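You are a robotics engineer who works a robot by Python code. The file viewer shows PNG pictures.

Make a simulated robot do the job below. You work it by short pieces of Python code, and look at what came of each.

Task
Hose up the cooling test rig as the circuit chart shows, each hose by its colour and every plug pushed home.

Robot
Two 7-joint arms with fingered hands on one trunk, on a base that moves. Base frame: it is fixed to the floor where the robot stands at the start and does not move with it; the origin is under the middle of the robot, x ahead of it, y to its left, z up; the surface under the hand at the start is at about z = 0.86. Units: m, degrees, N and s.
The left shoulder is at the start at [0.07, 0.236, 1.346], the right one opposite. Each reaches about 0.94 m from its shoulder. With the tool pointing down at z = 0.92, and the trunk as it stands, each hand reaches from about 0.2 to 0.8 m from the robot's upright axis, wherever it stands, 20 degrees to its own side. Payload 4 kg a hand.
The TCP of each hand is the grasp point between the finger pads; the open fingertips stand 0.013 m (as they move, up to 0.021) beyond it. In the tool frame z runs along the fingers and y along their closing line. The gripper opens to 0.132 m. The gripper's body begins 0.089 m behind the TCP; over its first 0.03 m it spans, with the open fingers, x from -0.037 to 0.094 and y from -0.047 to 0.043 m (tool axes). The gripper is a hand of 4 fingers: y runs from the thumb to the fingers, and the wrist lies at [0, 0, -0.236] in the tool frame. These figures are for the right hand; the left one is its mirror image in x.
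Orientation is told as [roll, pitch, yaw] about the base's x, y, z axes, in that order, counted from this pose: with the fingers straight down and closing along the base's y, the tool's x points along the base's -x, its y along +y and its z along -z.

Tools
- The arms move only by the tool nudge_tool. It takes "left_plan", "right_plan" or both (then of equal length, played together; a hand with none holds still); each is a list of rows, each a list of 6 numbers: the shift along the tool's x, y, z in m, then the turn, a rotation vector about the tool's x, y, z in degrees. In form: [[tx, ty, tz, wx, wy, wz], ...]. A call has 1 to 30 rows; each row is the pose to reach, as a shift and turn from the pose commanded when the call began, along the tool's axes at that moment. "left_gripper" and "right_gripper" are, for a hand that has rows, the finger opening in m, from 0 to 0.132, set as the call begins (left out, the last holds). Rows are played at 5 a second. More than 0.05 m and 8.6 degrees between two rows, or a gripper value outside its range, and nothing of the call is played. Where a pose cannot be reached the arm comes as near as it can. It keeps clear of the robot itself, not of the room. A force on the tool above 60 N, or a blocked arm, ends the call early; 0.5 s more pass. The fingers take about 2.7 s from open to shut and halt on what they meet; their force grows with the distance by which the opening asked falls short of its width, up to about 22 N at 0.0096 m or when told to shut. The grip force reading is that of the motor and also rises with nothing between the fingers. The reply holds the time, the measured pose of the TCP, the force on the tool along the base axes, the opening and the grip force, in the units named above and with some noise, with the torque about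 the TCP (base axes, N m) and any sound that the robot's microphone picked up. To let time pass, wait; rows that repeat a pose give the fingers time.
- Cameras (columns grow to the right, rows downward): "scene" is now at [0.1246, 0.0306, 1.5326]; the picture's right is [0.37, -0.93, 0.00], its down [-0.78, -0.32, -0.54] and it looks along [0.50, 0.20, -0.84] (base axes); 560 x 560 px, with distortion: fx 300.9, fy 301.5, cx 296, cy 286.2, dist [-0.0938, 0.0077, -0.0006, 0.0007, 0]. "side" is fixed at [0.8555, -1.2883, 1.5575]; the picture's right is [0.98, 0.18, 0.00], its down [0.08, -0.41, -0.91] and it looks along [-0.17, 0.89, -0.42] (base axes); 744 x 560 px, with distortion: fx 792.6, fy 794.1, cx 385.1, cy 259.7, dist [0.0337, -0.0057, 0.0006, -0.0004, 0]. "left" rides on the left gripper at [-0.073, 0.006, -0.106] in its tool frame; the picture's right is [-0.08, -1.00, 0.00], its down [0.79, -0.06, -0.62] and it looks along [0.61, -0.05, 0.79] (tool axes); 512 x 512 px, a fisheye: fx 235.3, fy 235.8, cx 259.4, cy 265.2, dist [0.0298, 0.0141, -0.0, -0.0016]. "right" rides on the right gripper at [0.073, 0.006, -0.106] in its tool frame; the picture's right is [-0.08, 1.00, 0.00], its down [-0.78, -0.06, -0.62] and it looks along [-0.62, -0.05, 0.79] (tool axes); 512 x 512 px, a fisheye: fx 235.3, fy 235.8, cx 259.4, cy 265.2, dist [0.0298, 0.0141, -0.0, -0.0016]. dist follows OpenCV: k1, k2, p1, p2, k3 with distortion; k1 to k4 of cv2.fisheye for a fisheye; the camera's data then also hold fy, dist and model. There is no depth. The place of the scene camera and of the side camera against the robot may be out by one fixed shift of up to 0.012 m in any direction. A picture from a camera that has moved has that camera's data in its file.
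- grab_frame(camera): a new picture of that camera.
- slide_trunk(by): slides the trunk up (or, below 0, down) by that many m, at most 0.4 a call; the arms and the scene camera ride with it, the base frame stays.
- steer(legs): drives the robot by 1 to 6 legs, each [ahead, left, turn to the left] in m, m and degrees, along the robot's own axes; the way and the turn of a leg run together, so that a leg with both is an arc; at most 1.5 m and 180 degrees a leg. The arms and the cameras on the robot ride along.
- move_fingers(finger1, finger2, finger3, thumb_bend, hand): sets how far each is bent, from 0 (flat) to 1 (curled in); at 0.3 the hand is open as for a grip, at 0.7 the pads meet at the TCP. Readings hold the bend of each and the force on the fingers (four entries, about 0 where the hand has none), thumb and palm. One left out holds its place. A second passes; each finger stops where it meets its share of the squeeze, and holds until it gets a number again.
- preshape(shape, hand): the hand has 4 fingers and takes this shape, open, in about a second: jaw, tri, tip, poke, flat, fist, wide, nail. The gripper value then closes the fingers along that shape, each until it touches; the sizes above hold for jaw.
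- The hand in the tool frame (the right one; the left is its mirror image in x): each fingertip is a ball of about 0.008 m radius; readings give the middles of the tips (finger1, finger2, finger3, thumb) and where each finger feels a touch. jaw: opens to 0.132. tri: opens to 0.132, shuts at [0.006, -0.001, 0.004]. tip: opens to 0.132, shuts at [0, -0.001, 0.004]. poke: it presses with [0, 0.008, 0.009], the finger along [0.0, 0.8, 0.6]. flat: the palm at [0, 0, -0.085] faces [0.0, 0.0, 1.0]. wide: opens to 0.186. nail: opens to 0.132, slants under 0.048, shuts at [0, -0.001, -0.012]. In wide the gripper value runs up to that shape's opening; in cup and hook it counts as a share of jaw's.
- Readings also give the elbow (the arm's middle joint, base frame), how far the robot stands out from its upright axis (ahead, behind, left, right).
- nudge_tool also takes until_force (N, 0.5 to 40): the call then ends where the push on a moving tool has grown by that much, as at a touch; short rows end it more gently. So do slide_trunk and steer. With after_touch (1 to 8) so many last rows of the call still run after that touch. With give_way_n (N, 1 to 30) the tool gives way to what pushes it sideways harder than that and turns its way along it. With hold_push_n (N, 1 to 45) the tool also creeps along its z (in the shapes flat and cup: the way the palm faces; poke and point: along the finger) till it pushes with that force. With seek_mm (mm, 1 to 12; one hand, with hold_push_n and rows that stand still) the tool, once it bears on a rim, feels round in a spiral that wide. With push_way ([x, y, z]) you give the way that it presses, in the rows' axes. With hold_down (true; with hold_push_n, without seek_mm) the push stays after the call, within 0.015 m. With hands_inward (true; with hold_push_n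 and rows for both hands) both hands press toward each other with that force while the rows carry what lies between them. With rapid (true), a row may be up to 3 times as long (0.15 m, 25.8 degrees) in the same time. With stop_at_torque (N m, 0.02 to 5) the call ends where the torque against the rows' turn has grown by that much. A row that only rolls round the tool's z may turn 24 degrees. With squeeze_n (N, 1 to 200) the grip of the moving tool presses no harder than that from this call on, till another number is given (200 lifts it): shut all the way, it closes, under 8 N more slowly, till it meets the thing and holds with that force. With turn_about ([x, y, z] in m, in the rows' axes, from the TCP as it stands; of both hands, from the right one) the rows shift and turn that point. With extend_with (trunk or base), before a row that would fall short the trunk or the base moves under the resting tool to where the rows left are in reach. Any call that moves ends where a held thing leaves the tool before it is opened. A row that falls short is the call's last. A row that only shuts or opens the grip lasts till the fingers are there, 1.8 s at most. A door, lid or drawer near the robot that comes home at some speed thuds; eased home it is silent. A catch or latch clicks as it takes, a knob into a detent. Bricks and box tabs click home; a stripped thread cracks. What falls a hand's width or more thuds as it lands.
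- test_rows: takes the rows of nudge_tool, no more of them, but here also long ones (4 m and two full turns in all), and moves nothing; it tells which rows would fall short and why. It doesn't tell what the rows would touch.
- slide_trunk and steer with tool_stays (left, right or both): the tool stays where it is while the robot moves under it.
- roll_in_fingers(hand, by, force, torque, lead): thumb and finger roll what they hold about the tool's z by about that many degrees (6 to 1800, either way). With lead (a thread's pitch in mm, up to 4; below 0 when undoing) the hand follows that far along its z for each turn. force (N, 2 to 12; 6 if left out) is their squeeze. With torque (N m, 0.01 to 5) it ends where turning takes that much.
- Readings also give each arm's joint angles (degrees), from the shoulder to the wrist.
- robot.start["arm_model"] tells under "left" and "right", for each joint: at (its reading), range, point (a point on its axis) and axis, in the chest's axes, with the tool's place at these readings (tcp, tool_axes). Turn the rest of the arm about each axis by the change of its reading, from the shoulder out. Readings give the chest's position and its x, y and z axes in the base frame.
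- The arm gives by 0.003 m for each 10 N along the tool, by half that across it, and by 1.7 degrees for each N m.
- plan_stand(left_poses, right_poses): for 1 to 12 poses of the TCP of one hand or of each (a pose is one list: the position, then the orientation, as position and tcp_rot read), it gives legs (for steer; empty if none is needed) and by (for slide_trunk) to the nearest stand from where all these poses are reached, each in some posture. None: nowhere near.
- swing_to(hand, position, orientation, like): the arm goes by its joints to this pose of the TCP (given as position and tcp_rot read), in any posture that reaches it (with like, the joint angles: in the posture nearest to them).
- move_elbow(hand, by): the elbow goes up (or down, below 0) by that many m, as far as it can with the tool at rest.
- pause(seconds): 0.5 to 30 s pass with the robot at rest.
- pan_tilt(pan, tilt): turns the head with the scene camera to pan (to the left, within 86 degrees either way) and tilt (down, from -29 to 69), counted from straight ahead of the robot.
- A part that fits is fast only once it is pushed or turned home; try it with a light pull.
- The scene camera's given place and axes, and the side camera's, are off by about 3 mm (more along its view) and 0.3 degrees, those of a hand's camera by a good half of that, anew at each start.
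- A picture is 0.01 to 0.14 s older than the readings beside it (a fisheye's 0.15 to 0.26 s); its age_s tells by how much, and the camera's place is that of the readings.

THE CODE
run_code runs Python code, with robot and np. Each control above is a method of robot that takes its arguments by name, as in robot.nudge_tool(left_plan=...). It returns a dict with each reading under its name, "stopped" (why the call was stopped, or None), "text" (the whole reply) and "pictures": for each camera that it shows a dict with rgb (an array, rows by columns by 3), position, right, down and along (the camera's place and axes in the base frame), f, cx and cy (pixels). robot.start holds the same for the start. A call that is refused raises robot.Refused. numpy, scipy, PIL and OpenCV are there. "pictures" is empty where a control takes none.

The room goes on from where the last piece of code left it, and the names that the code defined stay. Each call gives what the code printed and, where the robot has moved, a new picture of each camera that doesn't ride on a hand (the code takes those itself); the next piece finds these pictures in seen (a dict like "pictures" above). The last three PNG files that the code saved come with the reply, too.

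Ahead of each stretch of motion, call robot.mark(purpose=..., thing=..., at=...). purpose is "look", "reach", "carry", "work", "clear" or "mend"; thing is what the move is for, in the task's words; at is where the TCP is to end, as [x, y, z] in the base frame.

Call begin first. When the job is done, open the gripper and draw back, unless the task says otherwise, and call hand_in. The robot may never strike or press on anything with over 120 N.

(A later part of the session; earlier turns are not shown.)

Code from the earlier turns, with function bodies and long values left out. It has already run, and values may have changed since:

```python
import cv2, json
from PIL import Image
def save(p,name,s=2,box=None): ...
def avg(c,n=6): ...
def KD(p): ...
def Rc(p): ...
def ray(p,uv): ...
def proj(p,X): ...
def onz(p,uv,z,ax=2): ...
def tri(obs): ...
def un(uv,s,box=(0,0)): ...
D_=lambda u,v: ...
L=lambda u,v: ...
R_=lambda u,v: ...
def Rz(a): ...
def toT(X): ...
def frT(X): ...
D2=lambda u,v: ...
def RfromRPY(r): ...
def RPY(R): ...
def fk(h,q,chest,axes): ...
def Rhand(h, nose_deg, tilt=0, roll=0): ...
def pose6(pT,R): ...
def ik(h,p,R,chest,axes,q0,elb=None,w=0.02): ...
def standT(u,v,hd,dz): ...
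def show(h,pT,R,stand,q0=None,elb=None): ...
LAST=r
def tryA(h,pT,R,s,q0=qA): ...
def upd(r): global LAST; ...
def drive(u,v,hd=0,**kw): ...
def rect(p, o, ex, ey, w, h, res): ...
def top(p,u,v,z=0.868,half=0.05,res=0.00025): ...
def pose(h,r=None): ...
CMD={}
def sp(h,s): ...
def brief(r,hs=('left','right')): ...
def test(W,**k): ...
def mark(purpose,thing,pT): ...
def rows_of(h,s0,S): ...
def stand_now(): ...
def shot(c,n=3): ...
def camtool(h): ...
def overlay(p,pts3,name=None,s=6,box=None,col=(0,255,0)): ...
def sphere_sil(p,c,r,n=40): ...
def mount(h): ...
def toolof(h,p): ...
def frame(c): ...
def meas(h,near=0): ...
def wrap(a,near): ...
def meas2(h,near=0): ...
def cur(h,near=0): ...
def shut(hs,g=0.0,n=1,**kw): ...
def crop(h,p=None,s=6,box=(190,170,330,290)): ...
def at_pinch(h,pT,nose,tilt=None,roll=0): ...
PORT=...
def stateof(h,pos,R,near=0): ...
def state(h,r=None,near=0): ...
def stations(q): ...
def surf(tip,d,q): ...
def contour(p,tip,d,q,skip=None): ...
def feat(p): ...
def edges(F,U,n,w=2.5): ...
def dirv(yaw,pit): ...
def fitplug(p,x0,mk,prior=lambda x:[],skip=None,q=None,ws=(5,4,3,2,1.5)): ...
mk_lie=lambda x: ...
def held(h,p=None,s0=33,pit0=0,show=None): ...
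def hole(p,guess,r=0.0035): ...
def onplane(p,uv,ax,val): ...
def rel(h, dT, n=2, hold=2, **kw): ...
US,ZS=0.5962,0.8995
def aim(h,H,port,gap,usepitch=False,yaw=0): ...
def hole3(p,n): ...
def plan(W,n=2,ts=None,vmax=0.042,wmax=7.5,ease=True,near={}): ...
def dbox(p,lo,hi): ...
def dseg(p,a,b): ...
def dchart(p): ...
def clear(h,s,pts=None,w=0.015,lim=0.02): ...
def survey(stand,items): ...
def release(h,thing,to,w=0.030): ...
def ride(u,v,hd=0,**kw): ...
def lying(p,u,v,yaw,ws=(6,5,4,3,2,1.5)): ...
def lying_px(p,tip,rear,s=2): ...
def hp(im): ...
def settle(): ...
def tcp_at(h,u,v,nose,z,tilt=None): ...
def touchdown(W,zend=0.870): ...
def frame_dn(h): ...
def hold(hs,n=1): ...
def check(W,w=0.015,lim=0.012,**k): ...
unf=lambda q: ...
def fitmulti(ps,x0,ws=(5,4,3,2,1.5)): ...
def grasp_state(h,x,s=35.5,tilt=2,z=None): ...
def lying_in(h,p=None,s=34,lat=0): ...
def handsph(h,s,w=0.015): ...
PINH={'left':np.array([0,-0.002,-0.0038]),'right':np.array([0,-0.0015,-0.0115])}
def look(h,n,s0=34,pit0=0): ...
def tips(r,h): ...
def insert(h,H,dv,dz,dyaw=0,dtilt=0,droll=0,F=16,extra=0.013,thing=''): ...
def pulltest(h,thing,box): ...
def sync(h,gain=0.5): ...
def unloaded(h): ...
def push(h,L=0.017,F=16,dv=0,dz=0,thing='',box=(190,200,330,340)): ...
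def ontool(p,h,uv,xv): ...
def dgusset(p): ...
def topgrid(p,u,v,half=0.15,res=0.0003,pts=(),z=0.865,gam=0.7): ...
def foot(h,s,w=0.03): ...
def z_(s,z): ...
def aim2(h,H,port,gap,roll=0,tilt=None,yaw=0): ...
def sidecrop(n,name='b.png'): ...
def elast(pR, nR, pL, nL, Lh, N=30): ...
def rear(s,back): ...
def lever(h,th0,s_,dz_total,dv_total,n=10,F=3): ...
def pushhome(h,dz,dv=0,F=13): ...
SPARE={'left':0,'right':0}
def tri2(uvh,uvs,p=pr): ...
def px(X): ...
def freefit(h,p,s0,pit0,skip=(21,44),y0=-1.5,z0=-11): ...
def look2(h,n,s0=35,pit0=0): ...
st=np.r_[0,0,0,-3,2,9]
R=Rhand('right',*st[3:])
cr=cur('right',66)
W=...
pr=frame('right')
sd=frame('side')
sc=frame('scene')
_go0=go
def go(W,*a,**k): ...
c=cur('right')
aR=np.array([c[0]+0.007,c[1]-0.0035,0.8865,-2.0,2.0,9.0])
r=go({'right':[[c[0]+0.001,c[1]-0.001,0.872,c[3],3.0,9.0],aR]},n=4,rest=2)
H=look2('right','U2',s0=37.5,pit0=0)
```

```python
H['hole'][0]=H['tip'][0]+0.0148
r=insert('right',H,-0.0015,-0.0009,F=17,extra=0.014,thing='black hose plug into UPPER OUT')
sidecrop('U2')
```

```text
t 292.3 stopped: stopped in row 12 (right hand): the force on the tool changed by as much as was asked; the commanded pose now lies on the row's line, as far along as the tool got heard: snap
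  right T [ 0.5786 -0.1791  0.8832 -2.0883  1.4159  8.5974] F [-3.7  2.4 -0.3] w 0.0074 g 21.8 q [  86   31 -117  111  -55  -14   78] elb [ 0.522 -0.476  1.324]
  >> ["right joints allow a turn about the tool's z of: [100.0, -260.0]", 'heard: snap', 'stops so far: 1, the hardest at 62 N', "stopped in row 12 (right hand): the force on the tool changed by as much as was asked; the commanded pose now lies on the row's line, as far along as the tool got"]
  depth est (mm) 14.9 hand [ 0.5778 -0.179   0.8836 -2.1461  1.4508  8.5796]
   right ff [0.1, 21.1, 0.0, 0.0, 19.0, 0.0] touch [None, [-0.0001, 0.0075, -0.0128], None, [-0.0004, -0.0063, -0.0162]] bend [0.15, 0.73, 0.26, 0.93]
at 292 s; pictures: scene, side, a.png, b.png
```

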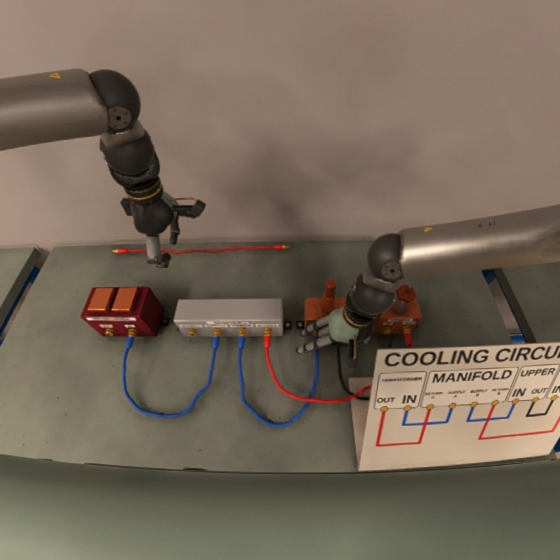

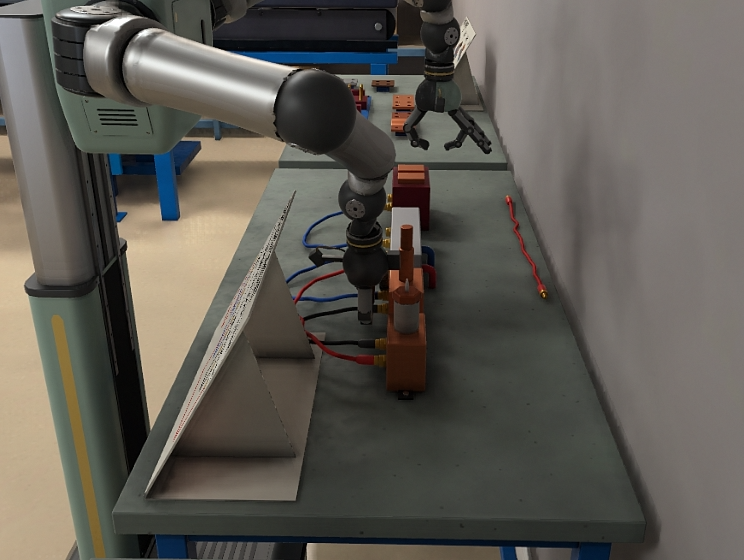

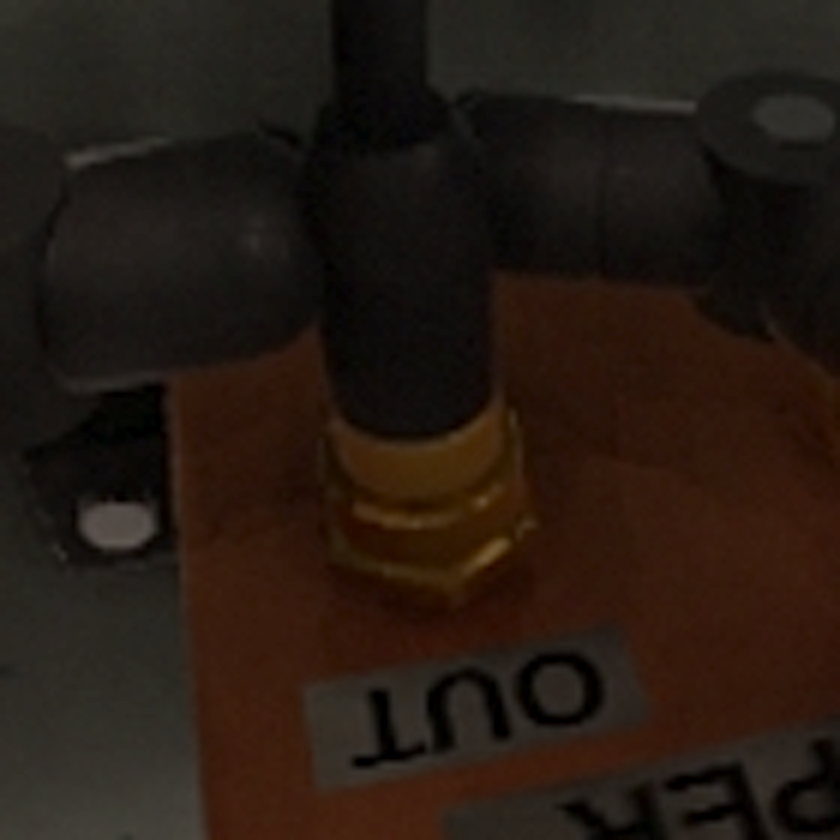

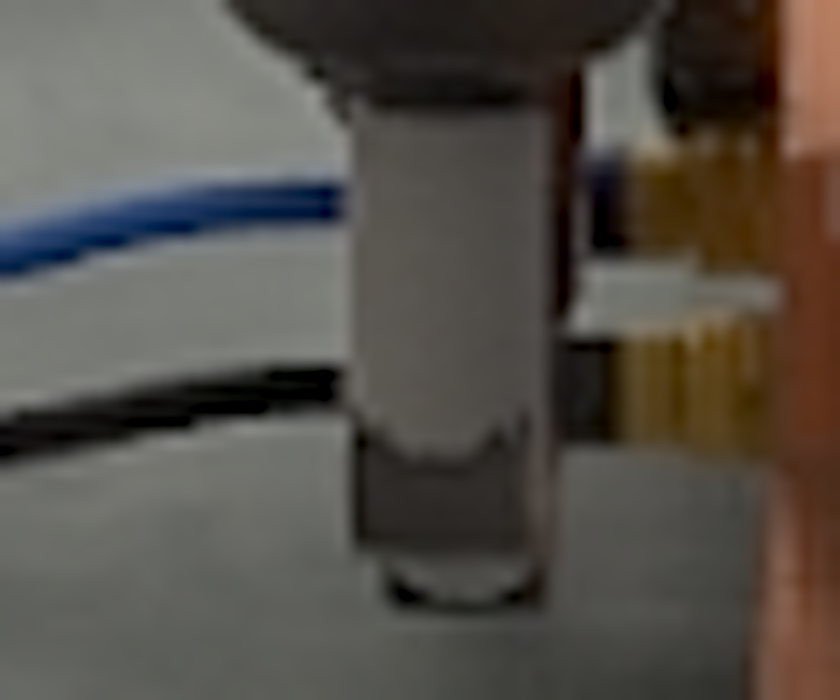

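```python
r=pulltest('right','black hose plug in UPPER OUT',H['box']); tips(r,'right')
if toT(r['right_wrist_force'])[0]>3:
    c=release('right','black hose plug in UPPER OUT',(0.57,-0.17,0.96),w=0.0205); tips(LAST,'right')
    save(np.clip(255*(frame('right')['rgb']/255.)**0.7,0,255).astype(np.uint8),'a.png',2)
```

```text
t 293.1 stopped: None
  right T [ 0.5782 -0.1794  0.8831 -2.1732  1.517   8.597 ] F [2.4 2.7 0.1] w 0.0074 g 21.8 q [  86   31 -117  112  -54  -14   78] elb [ 0.525 -0.479  1.321]
  >> ["right joints allow a turn about the tool's z of: [100.0, -260.0]", 'stops so far: 1, the hardest at 62 N']
  moved (mm) [-0.4 -0.2 -0.1]
   right ff [0.0, 21.8, 0.0, 0.0, 18.4, 0.0] touch [None, [0.0002, 0.0077, -0.0108], None, [-0.0005, -0.0064, -0.016]] bend [0.15, 0.73, 0.26, 0.93]
at 293 s; pictures: scene, side, b.png
```

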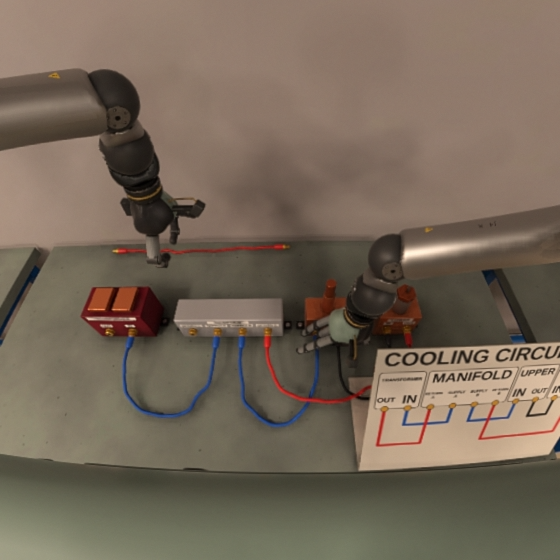

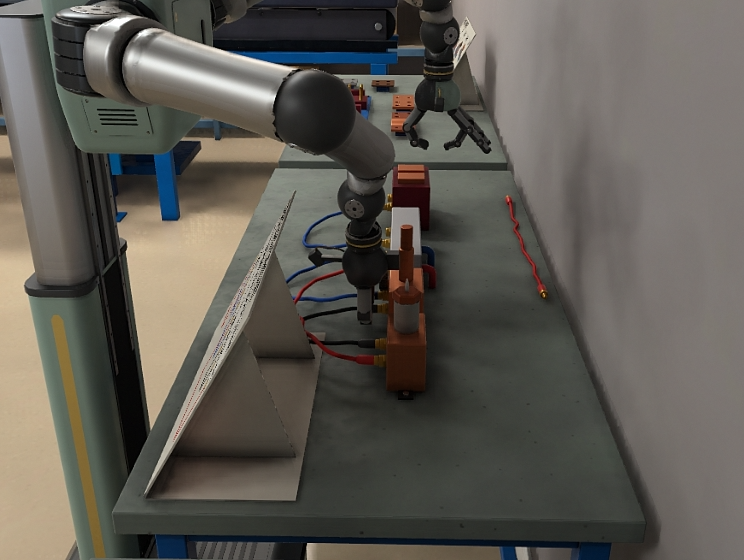

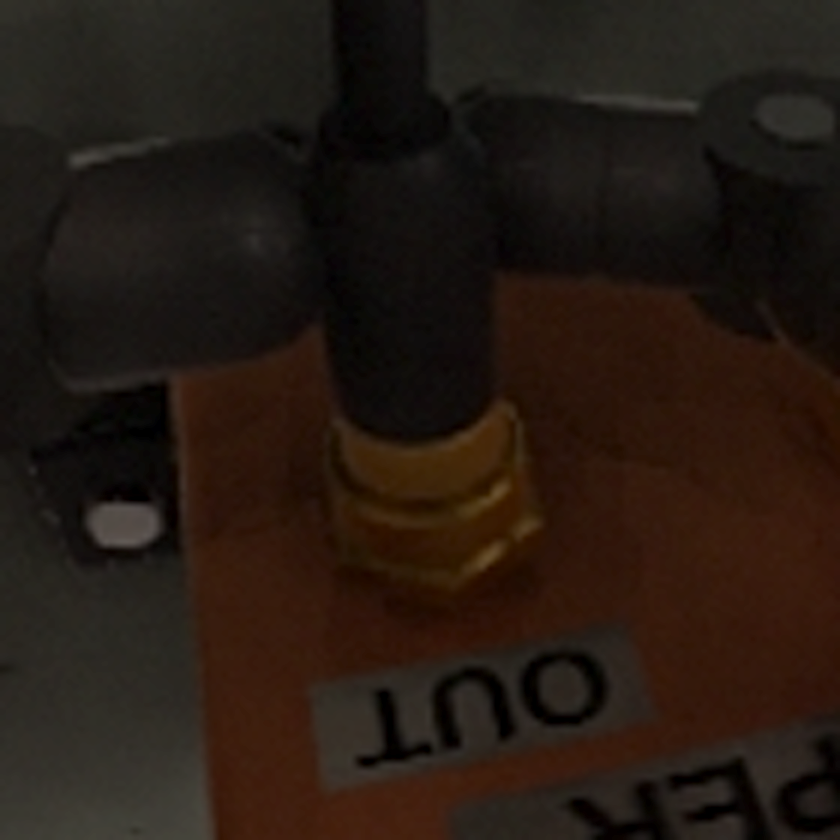

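```python
m0=meas2('right'); r=rel('right',[-0.0015,0,0],n=1,hold=2); print('moved',((meas2('right')-m0)[:3]*1e3).round(1))
if toT(r['right_wrist_force'])[0]>3.5:
    c=release('right','black hose plug in UPPER OUT',(0.57,-0.17,0.96),w=0.0205); tips(LAST,'right'); print(LAST['right_fingertips'])
save(np.clip(255*(frame('right')['rgb']/255.)**0.7,0,255).astype(np.uint8),'a.png',2); sidecrop('U2')
```

```text
t 293.8 stopped: None
  right T [ 0.5769 -0.1786  0.8824 -2.2732  1.517   8.597 ] F [ 4.8  2.6 -0.6] w 0.0075 g 22.1 q [  86   31 -117  112  -55  -14   78] elb [ 0.525 -0.474  1.322]
  >> ["right joints allow a turn about the tool's z of: [100.0, -260.0]", 'stops so far: 1, the hardest at 62 N']
moved [-0.5  0.1 -0.2]
t 297.0 stopped: None
  right T [ 0.5771 -0.1784  0.8826 -2.2732  1.517   8.597 ] F [-0.3 -2.1 -0.3] w 0.021 g 0.1 q [  86   31 -117  111  -55  -14   78] elb [ 0.526 -0.475  1.32 ]
  >> ["right joints allow a turn about the tool's z of: [100.0, -260.0]", 'stops so far: 1, the hardest at 62 N']
   right ff [0.0, 2.1, 0.1, 0.1, 0.1, 0.1] touch [None, [0.0005, 0.0445, -0.0123], None, None] bend [0.02, 0.7, 0.01, 0.53]
[[0.0233, 0.1007, -0.0117], [0.0, 0.019, -0.0108], [-0.0222, 0.1035, -0.0118], [-0.0006, -0.02, -0.0119]]
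at 297 s; pictures: scene, side, a.png, b.png
```

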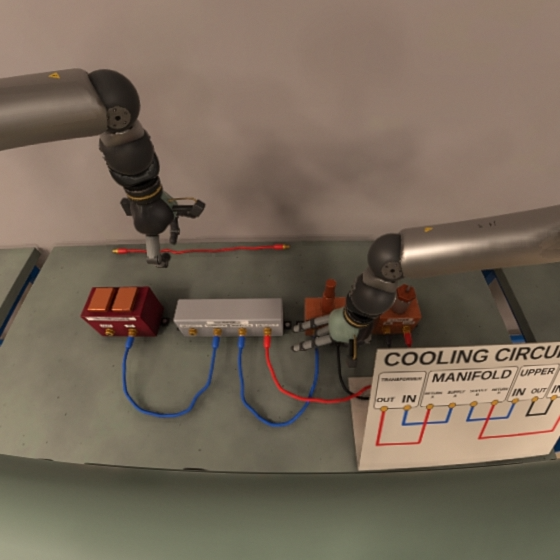

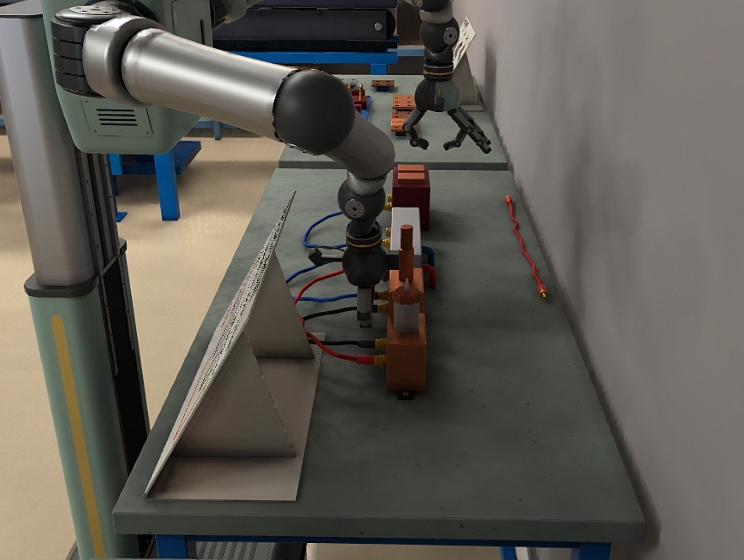

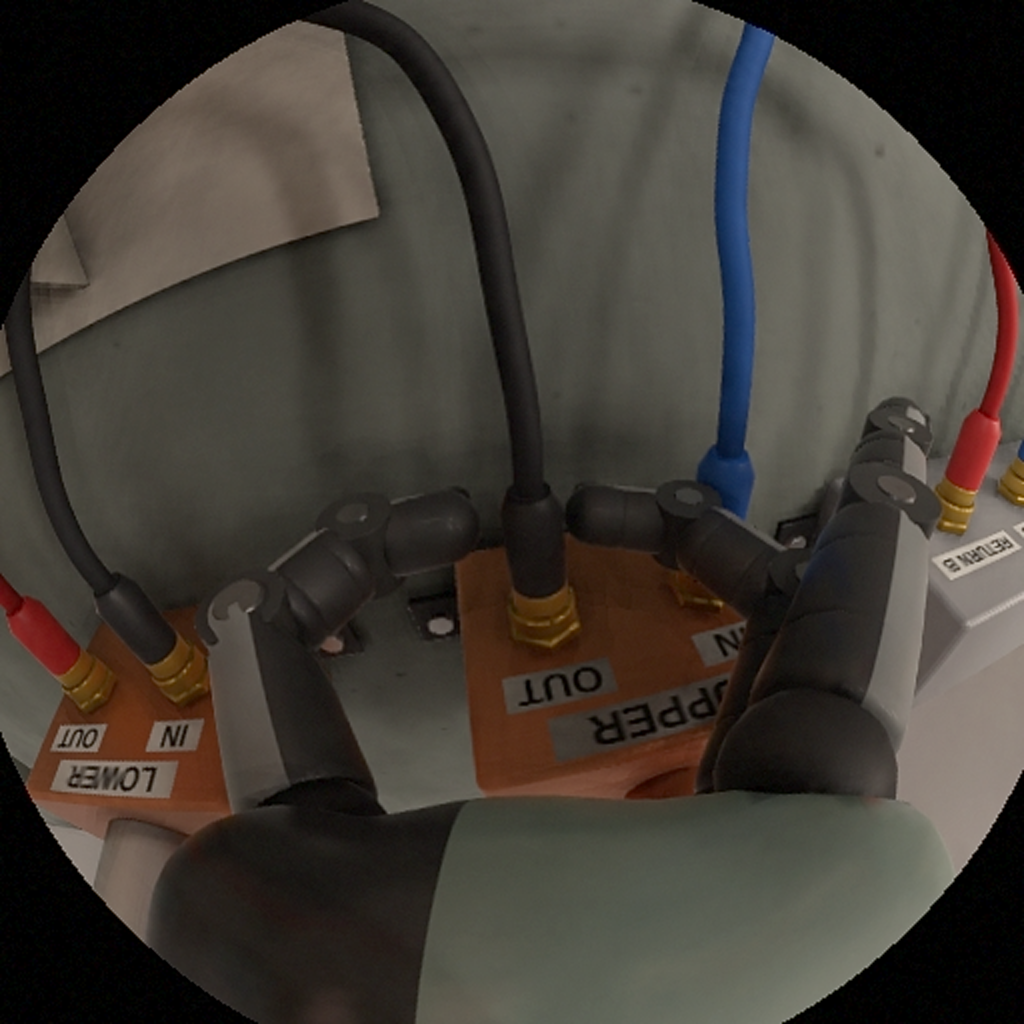

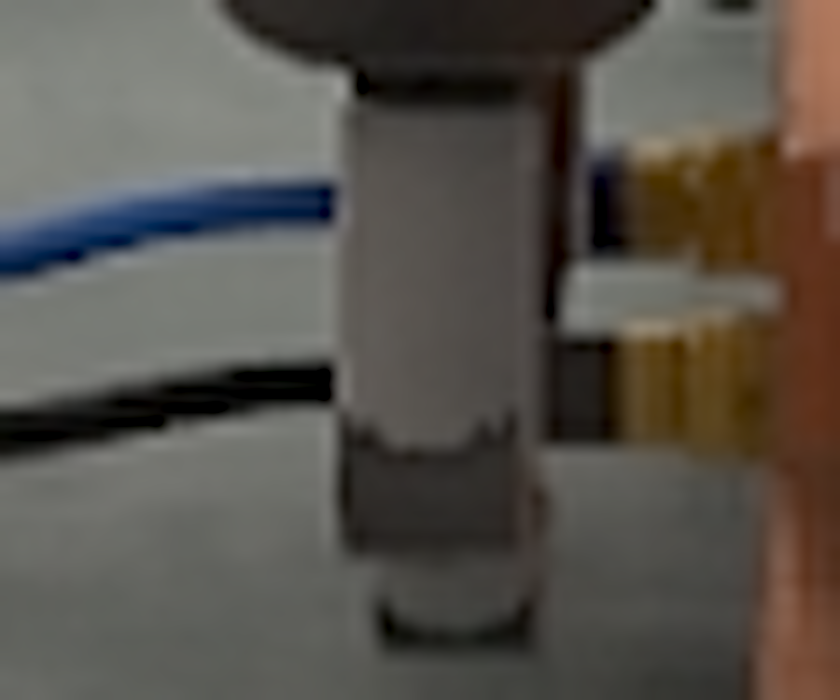

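```python
SPARE={'left':0,'right':0}
for stand in [(0.18,0.20,0,0.018),(0.18,0.20,0,-0.01),(0.15,0.20,0,0.018)]:
    survey(stand,[('left',(0.85,0.445,0.886),91,0),('right',(0.857,-0.02,0.886),-89,0),('left',(0.825,0.445,0.868),95,0),('right',(0.825,-0.025,0.868),-95,0),('left',(0.62,0.40,1.06),35,0),('right',(0.62,0.11,1.06),-35,0),('left',(0.548,0.376,0.9),0,0),('right',(0.548,0.165,0.9),0,0)])
cr=cur('right')
W={'right':[[cr[0]-0.003,cr[1]+0.001,0.905,-2,1.5,8.5],[0.573,-0.177,0.96,-3,1,5],[0.575,-0.185,1.05,-12,0,0],[0.63,-0.24,1.095,-50,0,0],[0.72,-0.305,1.09,-88,0,0]]}
check(W,w=0.021)
```

```text
stand (0.18, 0.2, 0, 0.018)
   left (0.85, 0.445, 0.886) 91 0.0 [  79   13 -112   32  -67   14  115] elb [0.58 0.48 1.29] {'wall': (-0.006, 14)}
   right (0.857, -0.02, 0.886) -89 0.0 [  80    7 -120   28  -65   22  118] elb [ 0.59 -0.05  1.29] {'wall': (-0.013, 14)}
   left (0.825, 0.445, 0.868) 95 0.0 [  76   19 -104   43  -68    4  121] elb [0.57 0.52 1.28] {'wall': (0.018, 14)}
   right (0.825, -0.025, 0.868) -95 0.0 [  76   17 -104   43  -68    4  123] elb [ 0.58 -0.11  1.27] {'wall': (0.018, 18)}
   left (0.62, 0.4, 1.06) 35 0.0 [ 103   44 -106  121  -79    4  110] elb [0.51 0.66 1.41] {}
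   right (0.62, 0.11, 1.06) -35 0.0 [ 100   26 -102  115  -79    5  123] elb [ 0.57 -0.16  1.41] {}
   left (0.548, 0.376, 0.9) 0 0.0 [  87   38 -120  121  -63  -18   79] elb [0.54 0.63 1.33] {}
   right (0.548, 0.165, 0.9) 0 0.0 [  84   14 -114  111  -68  -14   95] elb [ 0.59 -0.09  1.31] {}
stand (0.18, 0.2, 0, -0.01)
   left (0.85, 0.445, 0.886) 91 0.0 [  81   16 -108   37  -71   11  116] elb [0.58 0.5  1.27] {'wall': (-0.006, 14)}
   right (0.857, -0.02, 0.886) -89 0.0 [  82   10 -112   32  -70   15  116] elb [ 0.59 -0.07  1.27] {'wall': (-0.013, 14)}
   left (0.825, 0.445, 0.868) 95 0.0 [  79   22 -104   48  -70    4  124] elb [0.57 0.53 1.27] {'wall': (0.018, 14)}
   right (0.825, -0.025, 0.868) -95 0.0 [  79   19 -103   48  -71    3  125] elb [ 0.58 -0.12  1.26] {'wall': (0.018, 18)}
   left (0.62, 0.4, 1.06) 35 0.0 [ 106   45 -104  121  -81    8  111] elb [0.51 0.66 1.4 ] {}
   right (0.62, 0.11, 1.06) -35 0.0 [ 103   27 -100  115  -81    9  124] elb [ 0.56 -0.16  1.4 ] {}
   left (0.548, 0.376, 0.9) 0 0.0 [  90   39 -118  124  -66  -16   82] elb [0.53 0.63 1.32] {}
   right (0.548, 0.165, 0.9) 0 0.0 [  87   14 -112  114  -70  -12   98] elb [ 0.59 -0.09  1.3 ] {}
stand (0.15, 0.2, 0, 0.018)
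   left (0.85, 0.445, 0.886) 91 0.001 [  79    2 -145   18  -51   45  130] elb [0.55 0.43 1.27] {'wall': (-0.006, 14)}
   right (0.857, -0.02, 0.886) -89 0.006 [  79   -1 -145   18  -51   44  130] elb [ 0.55 -0.02  1.27] {'wall': (-0.013, 14)}
   left (0.825, 0.445, 0.868) 95 0.0 [  78    8 -124   26  -61   25  123] elb [0.55 0.46 1.27] {'wall': (0.018, 14)}
   right (0.825, -0.025, 0.868) -95 0.0 [  78    6 -124   26  -62   25  125] elb [ 0.55 -0.05  1.27] {'wall': (0.018, 18)}
   left (0.62, 0.4, 1.06) 35 0.0 [ 102   42 -106  114  -79    5  106] elb [0.49 0.65 1.41] {}
   right (0.62, 0.11, 1.06) -35 0.0 [ 100   25 -102  108  -80    6  118] elb [ 0.54 -0.16  1.41] {}
   left (0.548, 0.376, 0.9) 0 0.0 [  88   37 -119  116  -62  -15   76] elb [0.51 0.62 1.34] {}
   right (0.548, 0.165, 0.9) 0 0.0 [  84   14 -114  106  -67  -12   91] elb [ 0.56 -0.09  1.32] {}
19 rows
   right 0 [ 0.577 -0.179  0.887 -2.212  1.496  8.599] ikerr 0.0 {'U': (-0.002, 15)}
   right 1 [ 0.575 -0.178  0.897 -2.036  1.5    8.553] ikerr 0.0 {'U': (0.0, 15)}
19 rows: every row is in reach
right fingertips at the last pose, as now bent (base frame): [[0.849, -0.148, 1.102], [0.772, -0.186, 1.101], [0.859, -0.193, 1.103], [0.734, -0.193, 1.102]]
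at 297 s; pictures: scene, side
```

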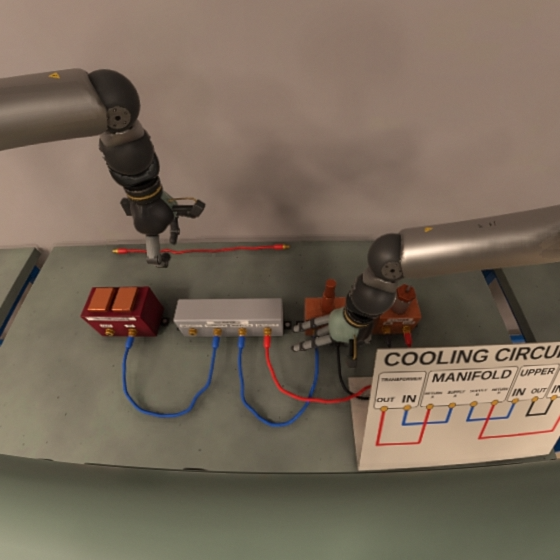

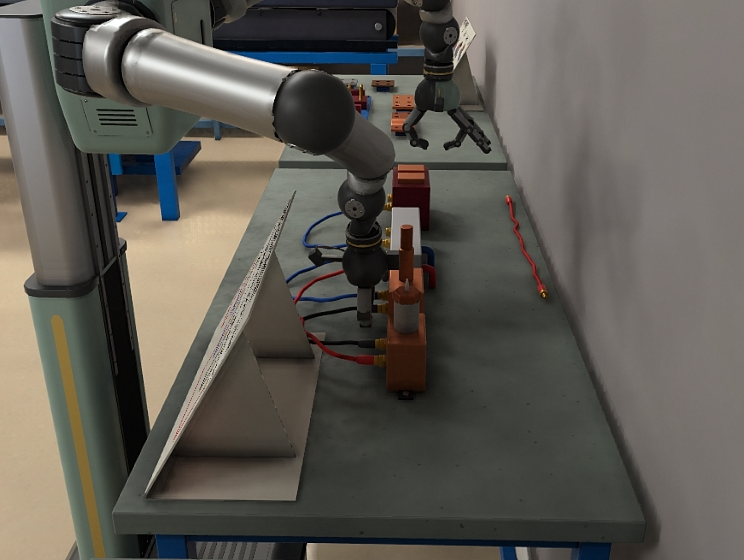

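```python
W['right'][0]=[cr[0]-0.007,cr[1]+0.001,0.903,-1.5,1.5,8.5]; W['right'][1]=[0.57,-0.177,0.96,-3,1,5]
mark('clear','black hose plug in UPPER OUT',W['right'][-1])
r=go(W); tips(r,'right')
if not r['stopped']:
    mark('reach','last red hose',(0.76,-0.02,1.09))
    r=ride(0.19,0.20); brief(r)
save(frame('scene'),'a.png',2)
```

```text
t 301.3 stopped: None
  right T [  0.7136  -0.3061   1.0903 -88.2      0.3      0.    ] F [ 0.6 -0.1  0.6] w 0.0211 g 0.1 q [ 113   34 -118   94  -75   18  146] elb [ 0.497 -0.491  1.467]
  >> ["right joints allow a turn about the tool's z of: [30.0, -320.0]", 'stops so far: 1, the hardest at 62 N']
   !! off command right [-0.006  -0.0009  0.0007 -0.1764  0.1965 -0.0006]
   right ff [0.0, 0.1, 0.0, 0.0, 0.0, 0.0] touch None bend [0.02, 0.69, 0.01, 0.53]
base T [0.1913 0.2079 0.    ] 0.0 None
t 303.4 stopped: None
  left T [ 0.7359  0.4719  1.0787 86.4035  2.      0.0999] F [ 0.1  0.8 -0.1] w 0.0295 g 0.1 q [ 114   40 -120   99  -75   15  142] elb [0.521 0.647 1.461]
  right T [  0.7564  -0.0135   1.0916 -87.4997   0.1      0.2   ] F [-0.8  0.8  0.2] w 0.0211 g 0.0 q [ 113   34 -118   94  -75   18  146] elb [ 0.541 -0.201  1.468]
  >> ['stops so far: 1, the hardest at 62 N']
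at 303 s; pictures: scene, side, a.png
```

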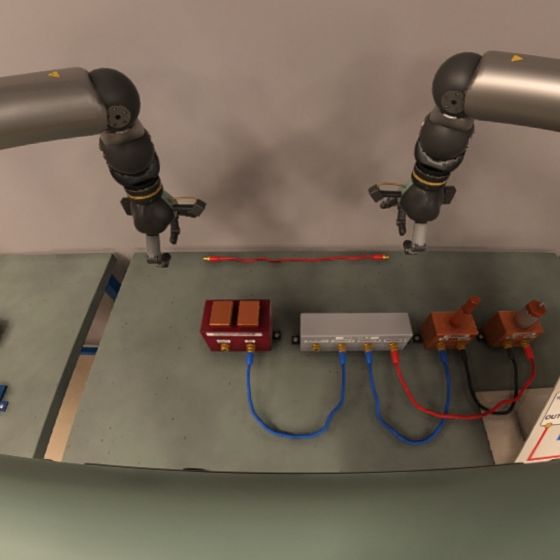

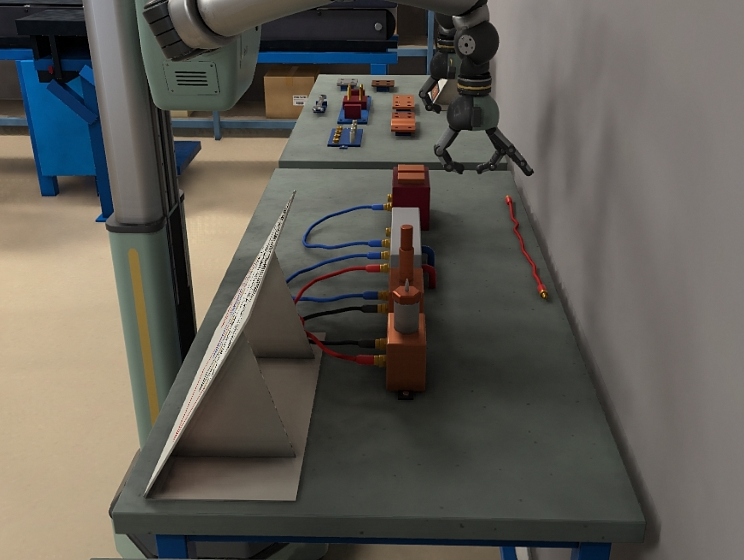

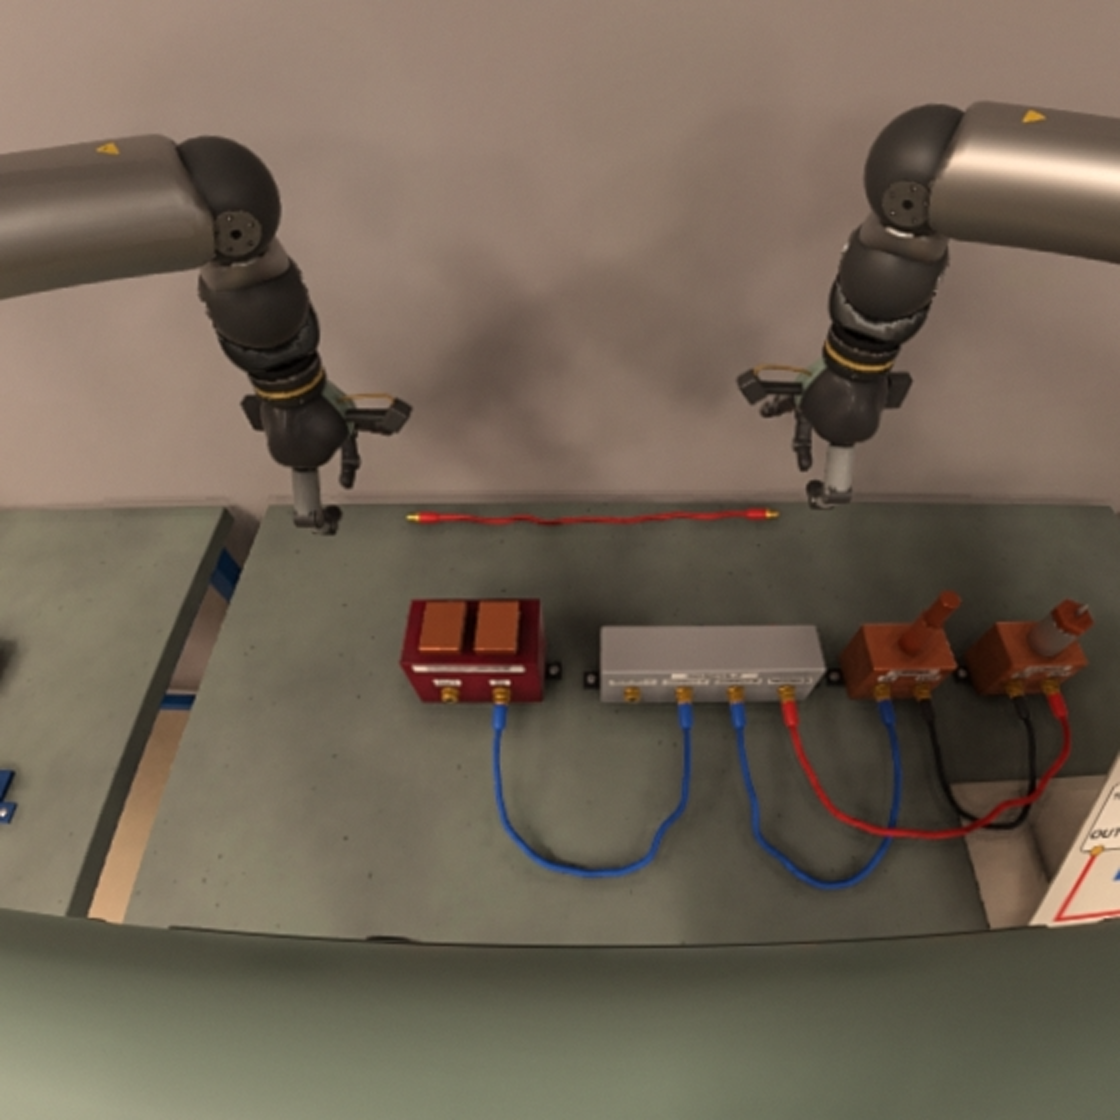

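```python
mark('reach','last red hose: fingers as a rake',(0.85,0.44,0.876))
for h in ('left','right'):
    r=upd(robot.move_fingers(finger1=0.3,finger2=0.3,finger3=0.3,thumb_bend=0.9,hand=h))
for h in ('left','right'): print(h,r[h+'_bend'],r[h+'_fingertips'])
pl=frame('left'); pr=frame('right'); save(pl,'a.png',2); save(np.clip(255*(pr['rgb']/255.)**0.75,0,255).astype(np.uint8),'b.png',2); save(frame('side'),'c.png',5,(400,40,580,220))
```

```text
left [0.3, 0.4, 0.3, 0.93] [[-0.023, 0.0742, 0.0042], [-0.0002, 0.0571, 0.0062], [0.0226, 0.0739, 0.0049], [-0.0004, 0.0194, -0.0251]]
right [0.24, 0.55, 0.3, 0.87] [[0.0226, 0.0799, 0.0028], [-0.0009, 0.0335, -0.0014], [-0.0227, 0.0734, 0.0047], [0.0003, 0.0176, -0.0239]]
at 307 s; pictures: scene, side, a.png, b.png, c.png
```

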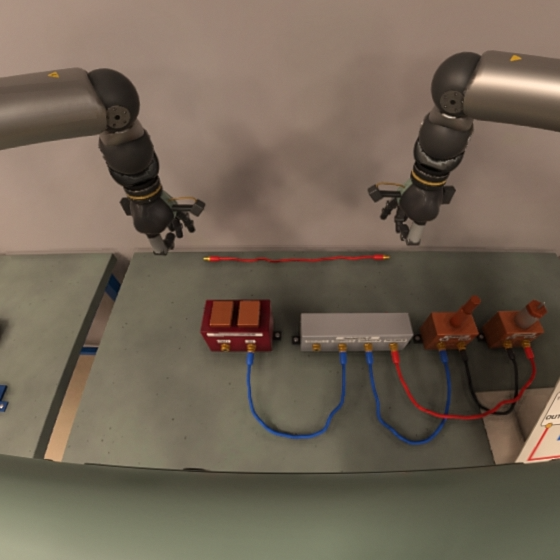

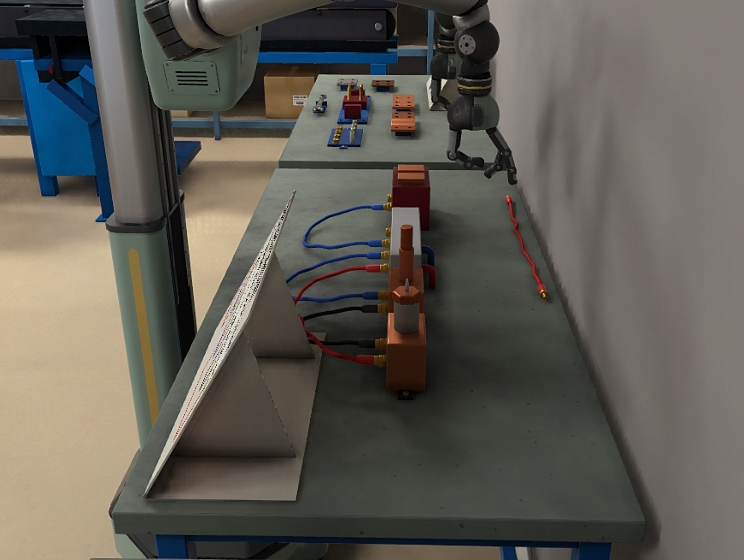

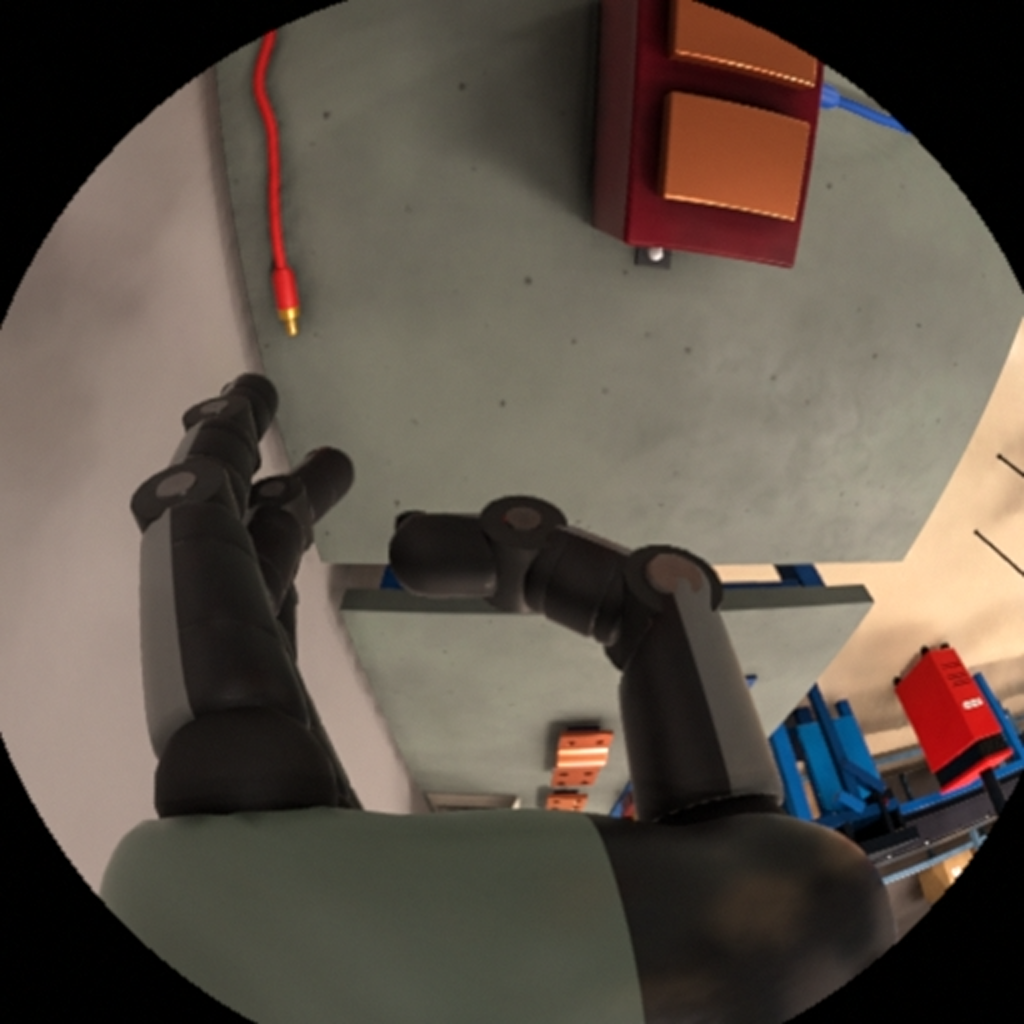

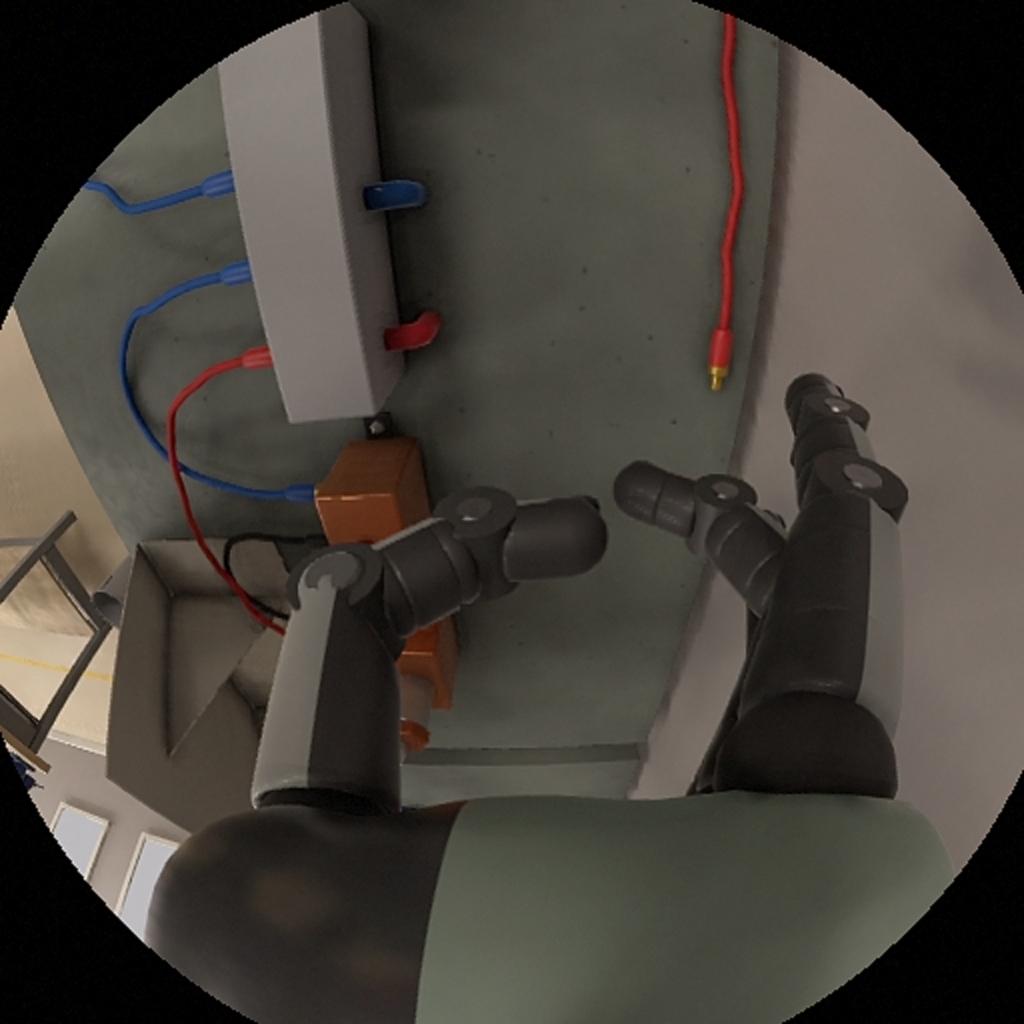

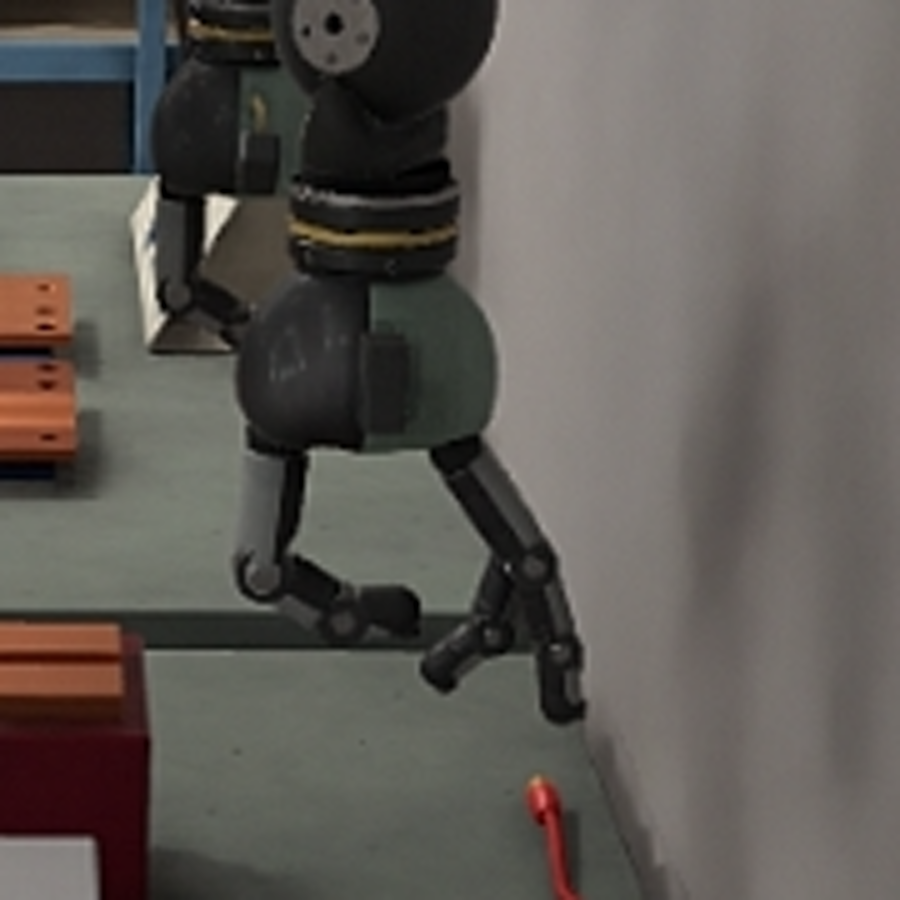

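```python
xL,ptsL=lying_px(pl,(293,334),(283,266)); xR,ptsR=lying_px(pr,(716,389),(723,328))
print('bench edge L',onplane(pl,un((255,325),2),2,0.861).round(4),'R',onplane(pr,un((752,365),2),2,0.861).round(4))
def rake_state(h,x,z,s=42,back=0.021):
    d=toT(dirv(x[2],0)); R=Rhand(h,x[2],0,0); y=toT(R[:,1])
    p=np.array([x[0]*1e-3,x[1]*1e-3,0.])-d*s*1e-3+y*(back-0.074); return np.array([p[0],p[1],z,x[2],0.,0.])
kL=rake_state('left',xL,0.90); kR=rake_state('right',xR,0.90); print(kL.round(4),kR.round(4))
W={'left':[[0.80,kL[1]+0.01,0.99,89,0,0],kL],'right':[[0.815,kR[1],0.99,-88,0,0],kR]}
assert max(kL[0],kR[0])<0.862
test(W)
```

```text
tip [0.8982 0.482 ] yaw 90.8 rms 0.31
tip [ 0.9037 -0.0621] yaw -90.0 rms 0.25
bench edge L [0.9325 0.4734 0.861 ] R [ 0.9369 -0.0426  0.861 ]
[ 0.8458  0.4393  0.9    90.8168  0.      0.    ] [  0.8507  -0.0201   0.9    -90.002    0.       0.    ]
6 rows: every row is in reach
left fingertips at the last pose, as now bent (base frame): [[0.843, 0.557, 0.894], [0.822, 0.577, 0.893], [0.835, 0.602, 0.895], [0.786, 0.57, 0.924]]
right fingertips at the last pose, as now bent (base frame): [[0.92, 0.147, 0.897], [0.878, 0.117, 0.901], [0.921, 0.101, 0.895], [0.861, 0.115, 0.924]]
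at 307 s; pictures: scene, side
```

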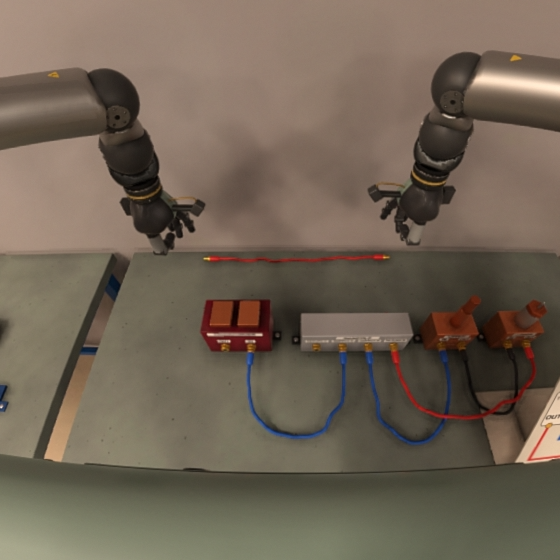

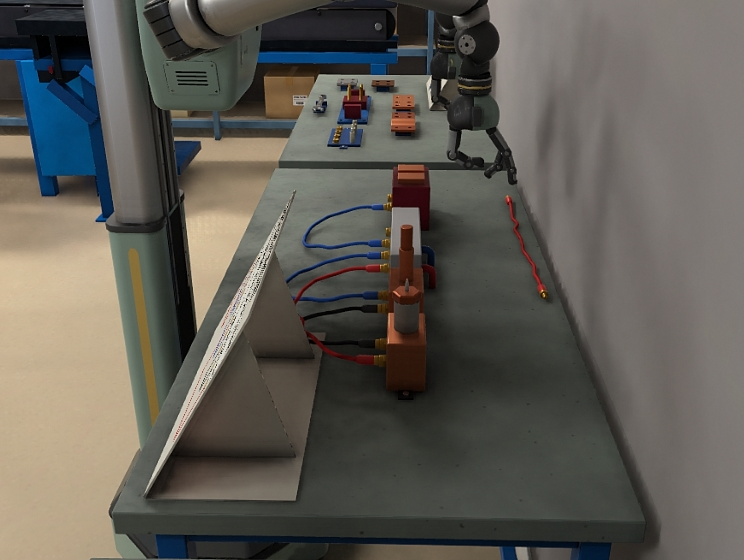

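```python
mark('reach','last red hose plugs',kL)
r=go(W,vmax=0.036)
for h in ('left','right'):
    b=LAST[h+'_bend']
    if max(abs(b[i]-0.3) for i in range(3))>0.03: r=upd(robot.move_fingers(finger1=0.3,finger2=0.3,finger3=0.3,hand=h))
for h in ('left','right'): print(h,r[h+'_bend'],r[h+'_fingertips'],r[h+'_finger forces'])
pl=frame_dn('left'); pr=frame_dn('right'); save(pl,'a.png',2); save(np.clip(255*(pr['rgb']/255.)**0.75,0,255).astype(np.uint8),'b.png',2); save(frame('side'),'c.png',6,(440,150,600,320))
```

```text
t 308.6 stopped: None
  left T [ 0.8468  0.4397  0.9011 90.6    -0.2     0.    ] F [ 0.1 -0.1 -0.7] w 0.054 g 0.0 q [  89   18 -124   55  -60   18  133] elb [0.595 0.532 1.339]
  right T [  0.8535  -0.0183   0.8995 -89.8993   0.2      0.2   ] F [0.5 0.  0.3] w 0.0518 g 0.0 q [  89   17 -125   53  -60   19  132] elb [ 0.597 -0.105  1.337]
  >> ["left joints allow a turn about the tool's z of: [320.0, -60.0]", "right joints allow a turn about the tool's z of: [60.0, -320.0]", 'stops so far: 1, the hardest at 62 N']
left [0.3, 0.3, 0.3, 0.94] [[-0.023, 0.0742, 0.0042], [0.0004, 0.0741, 0.0045], [0.0226, 0.0739, 0.0049], [-0.001, 0.019, -0.0297]] [0.0, 0.0, 0.0, 0.0, 0.1, 0.0]
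right [0.3, 0.3, 0.3, 0.94] [[0.0228, 0.0748, 0.0058], [-0.0003, 0.0742, 0.0049], [-0.0227, 0.0734, 0.0047], [-0.0002, 0.019, -0.0298]] [0.1, 0.0, 0.1, 0.1, 0.0, 0.0]
at 311 s; pictures: scene, side, a.png, b.png, c.png
```

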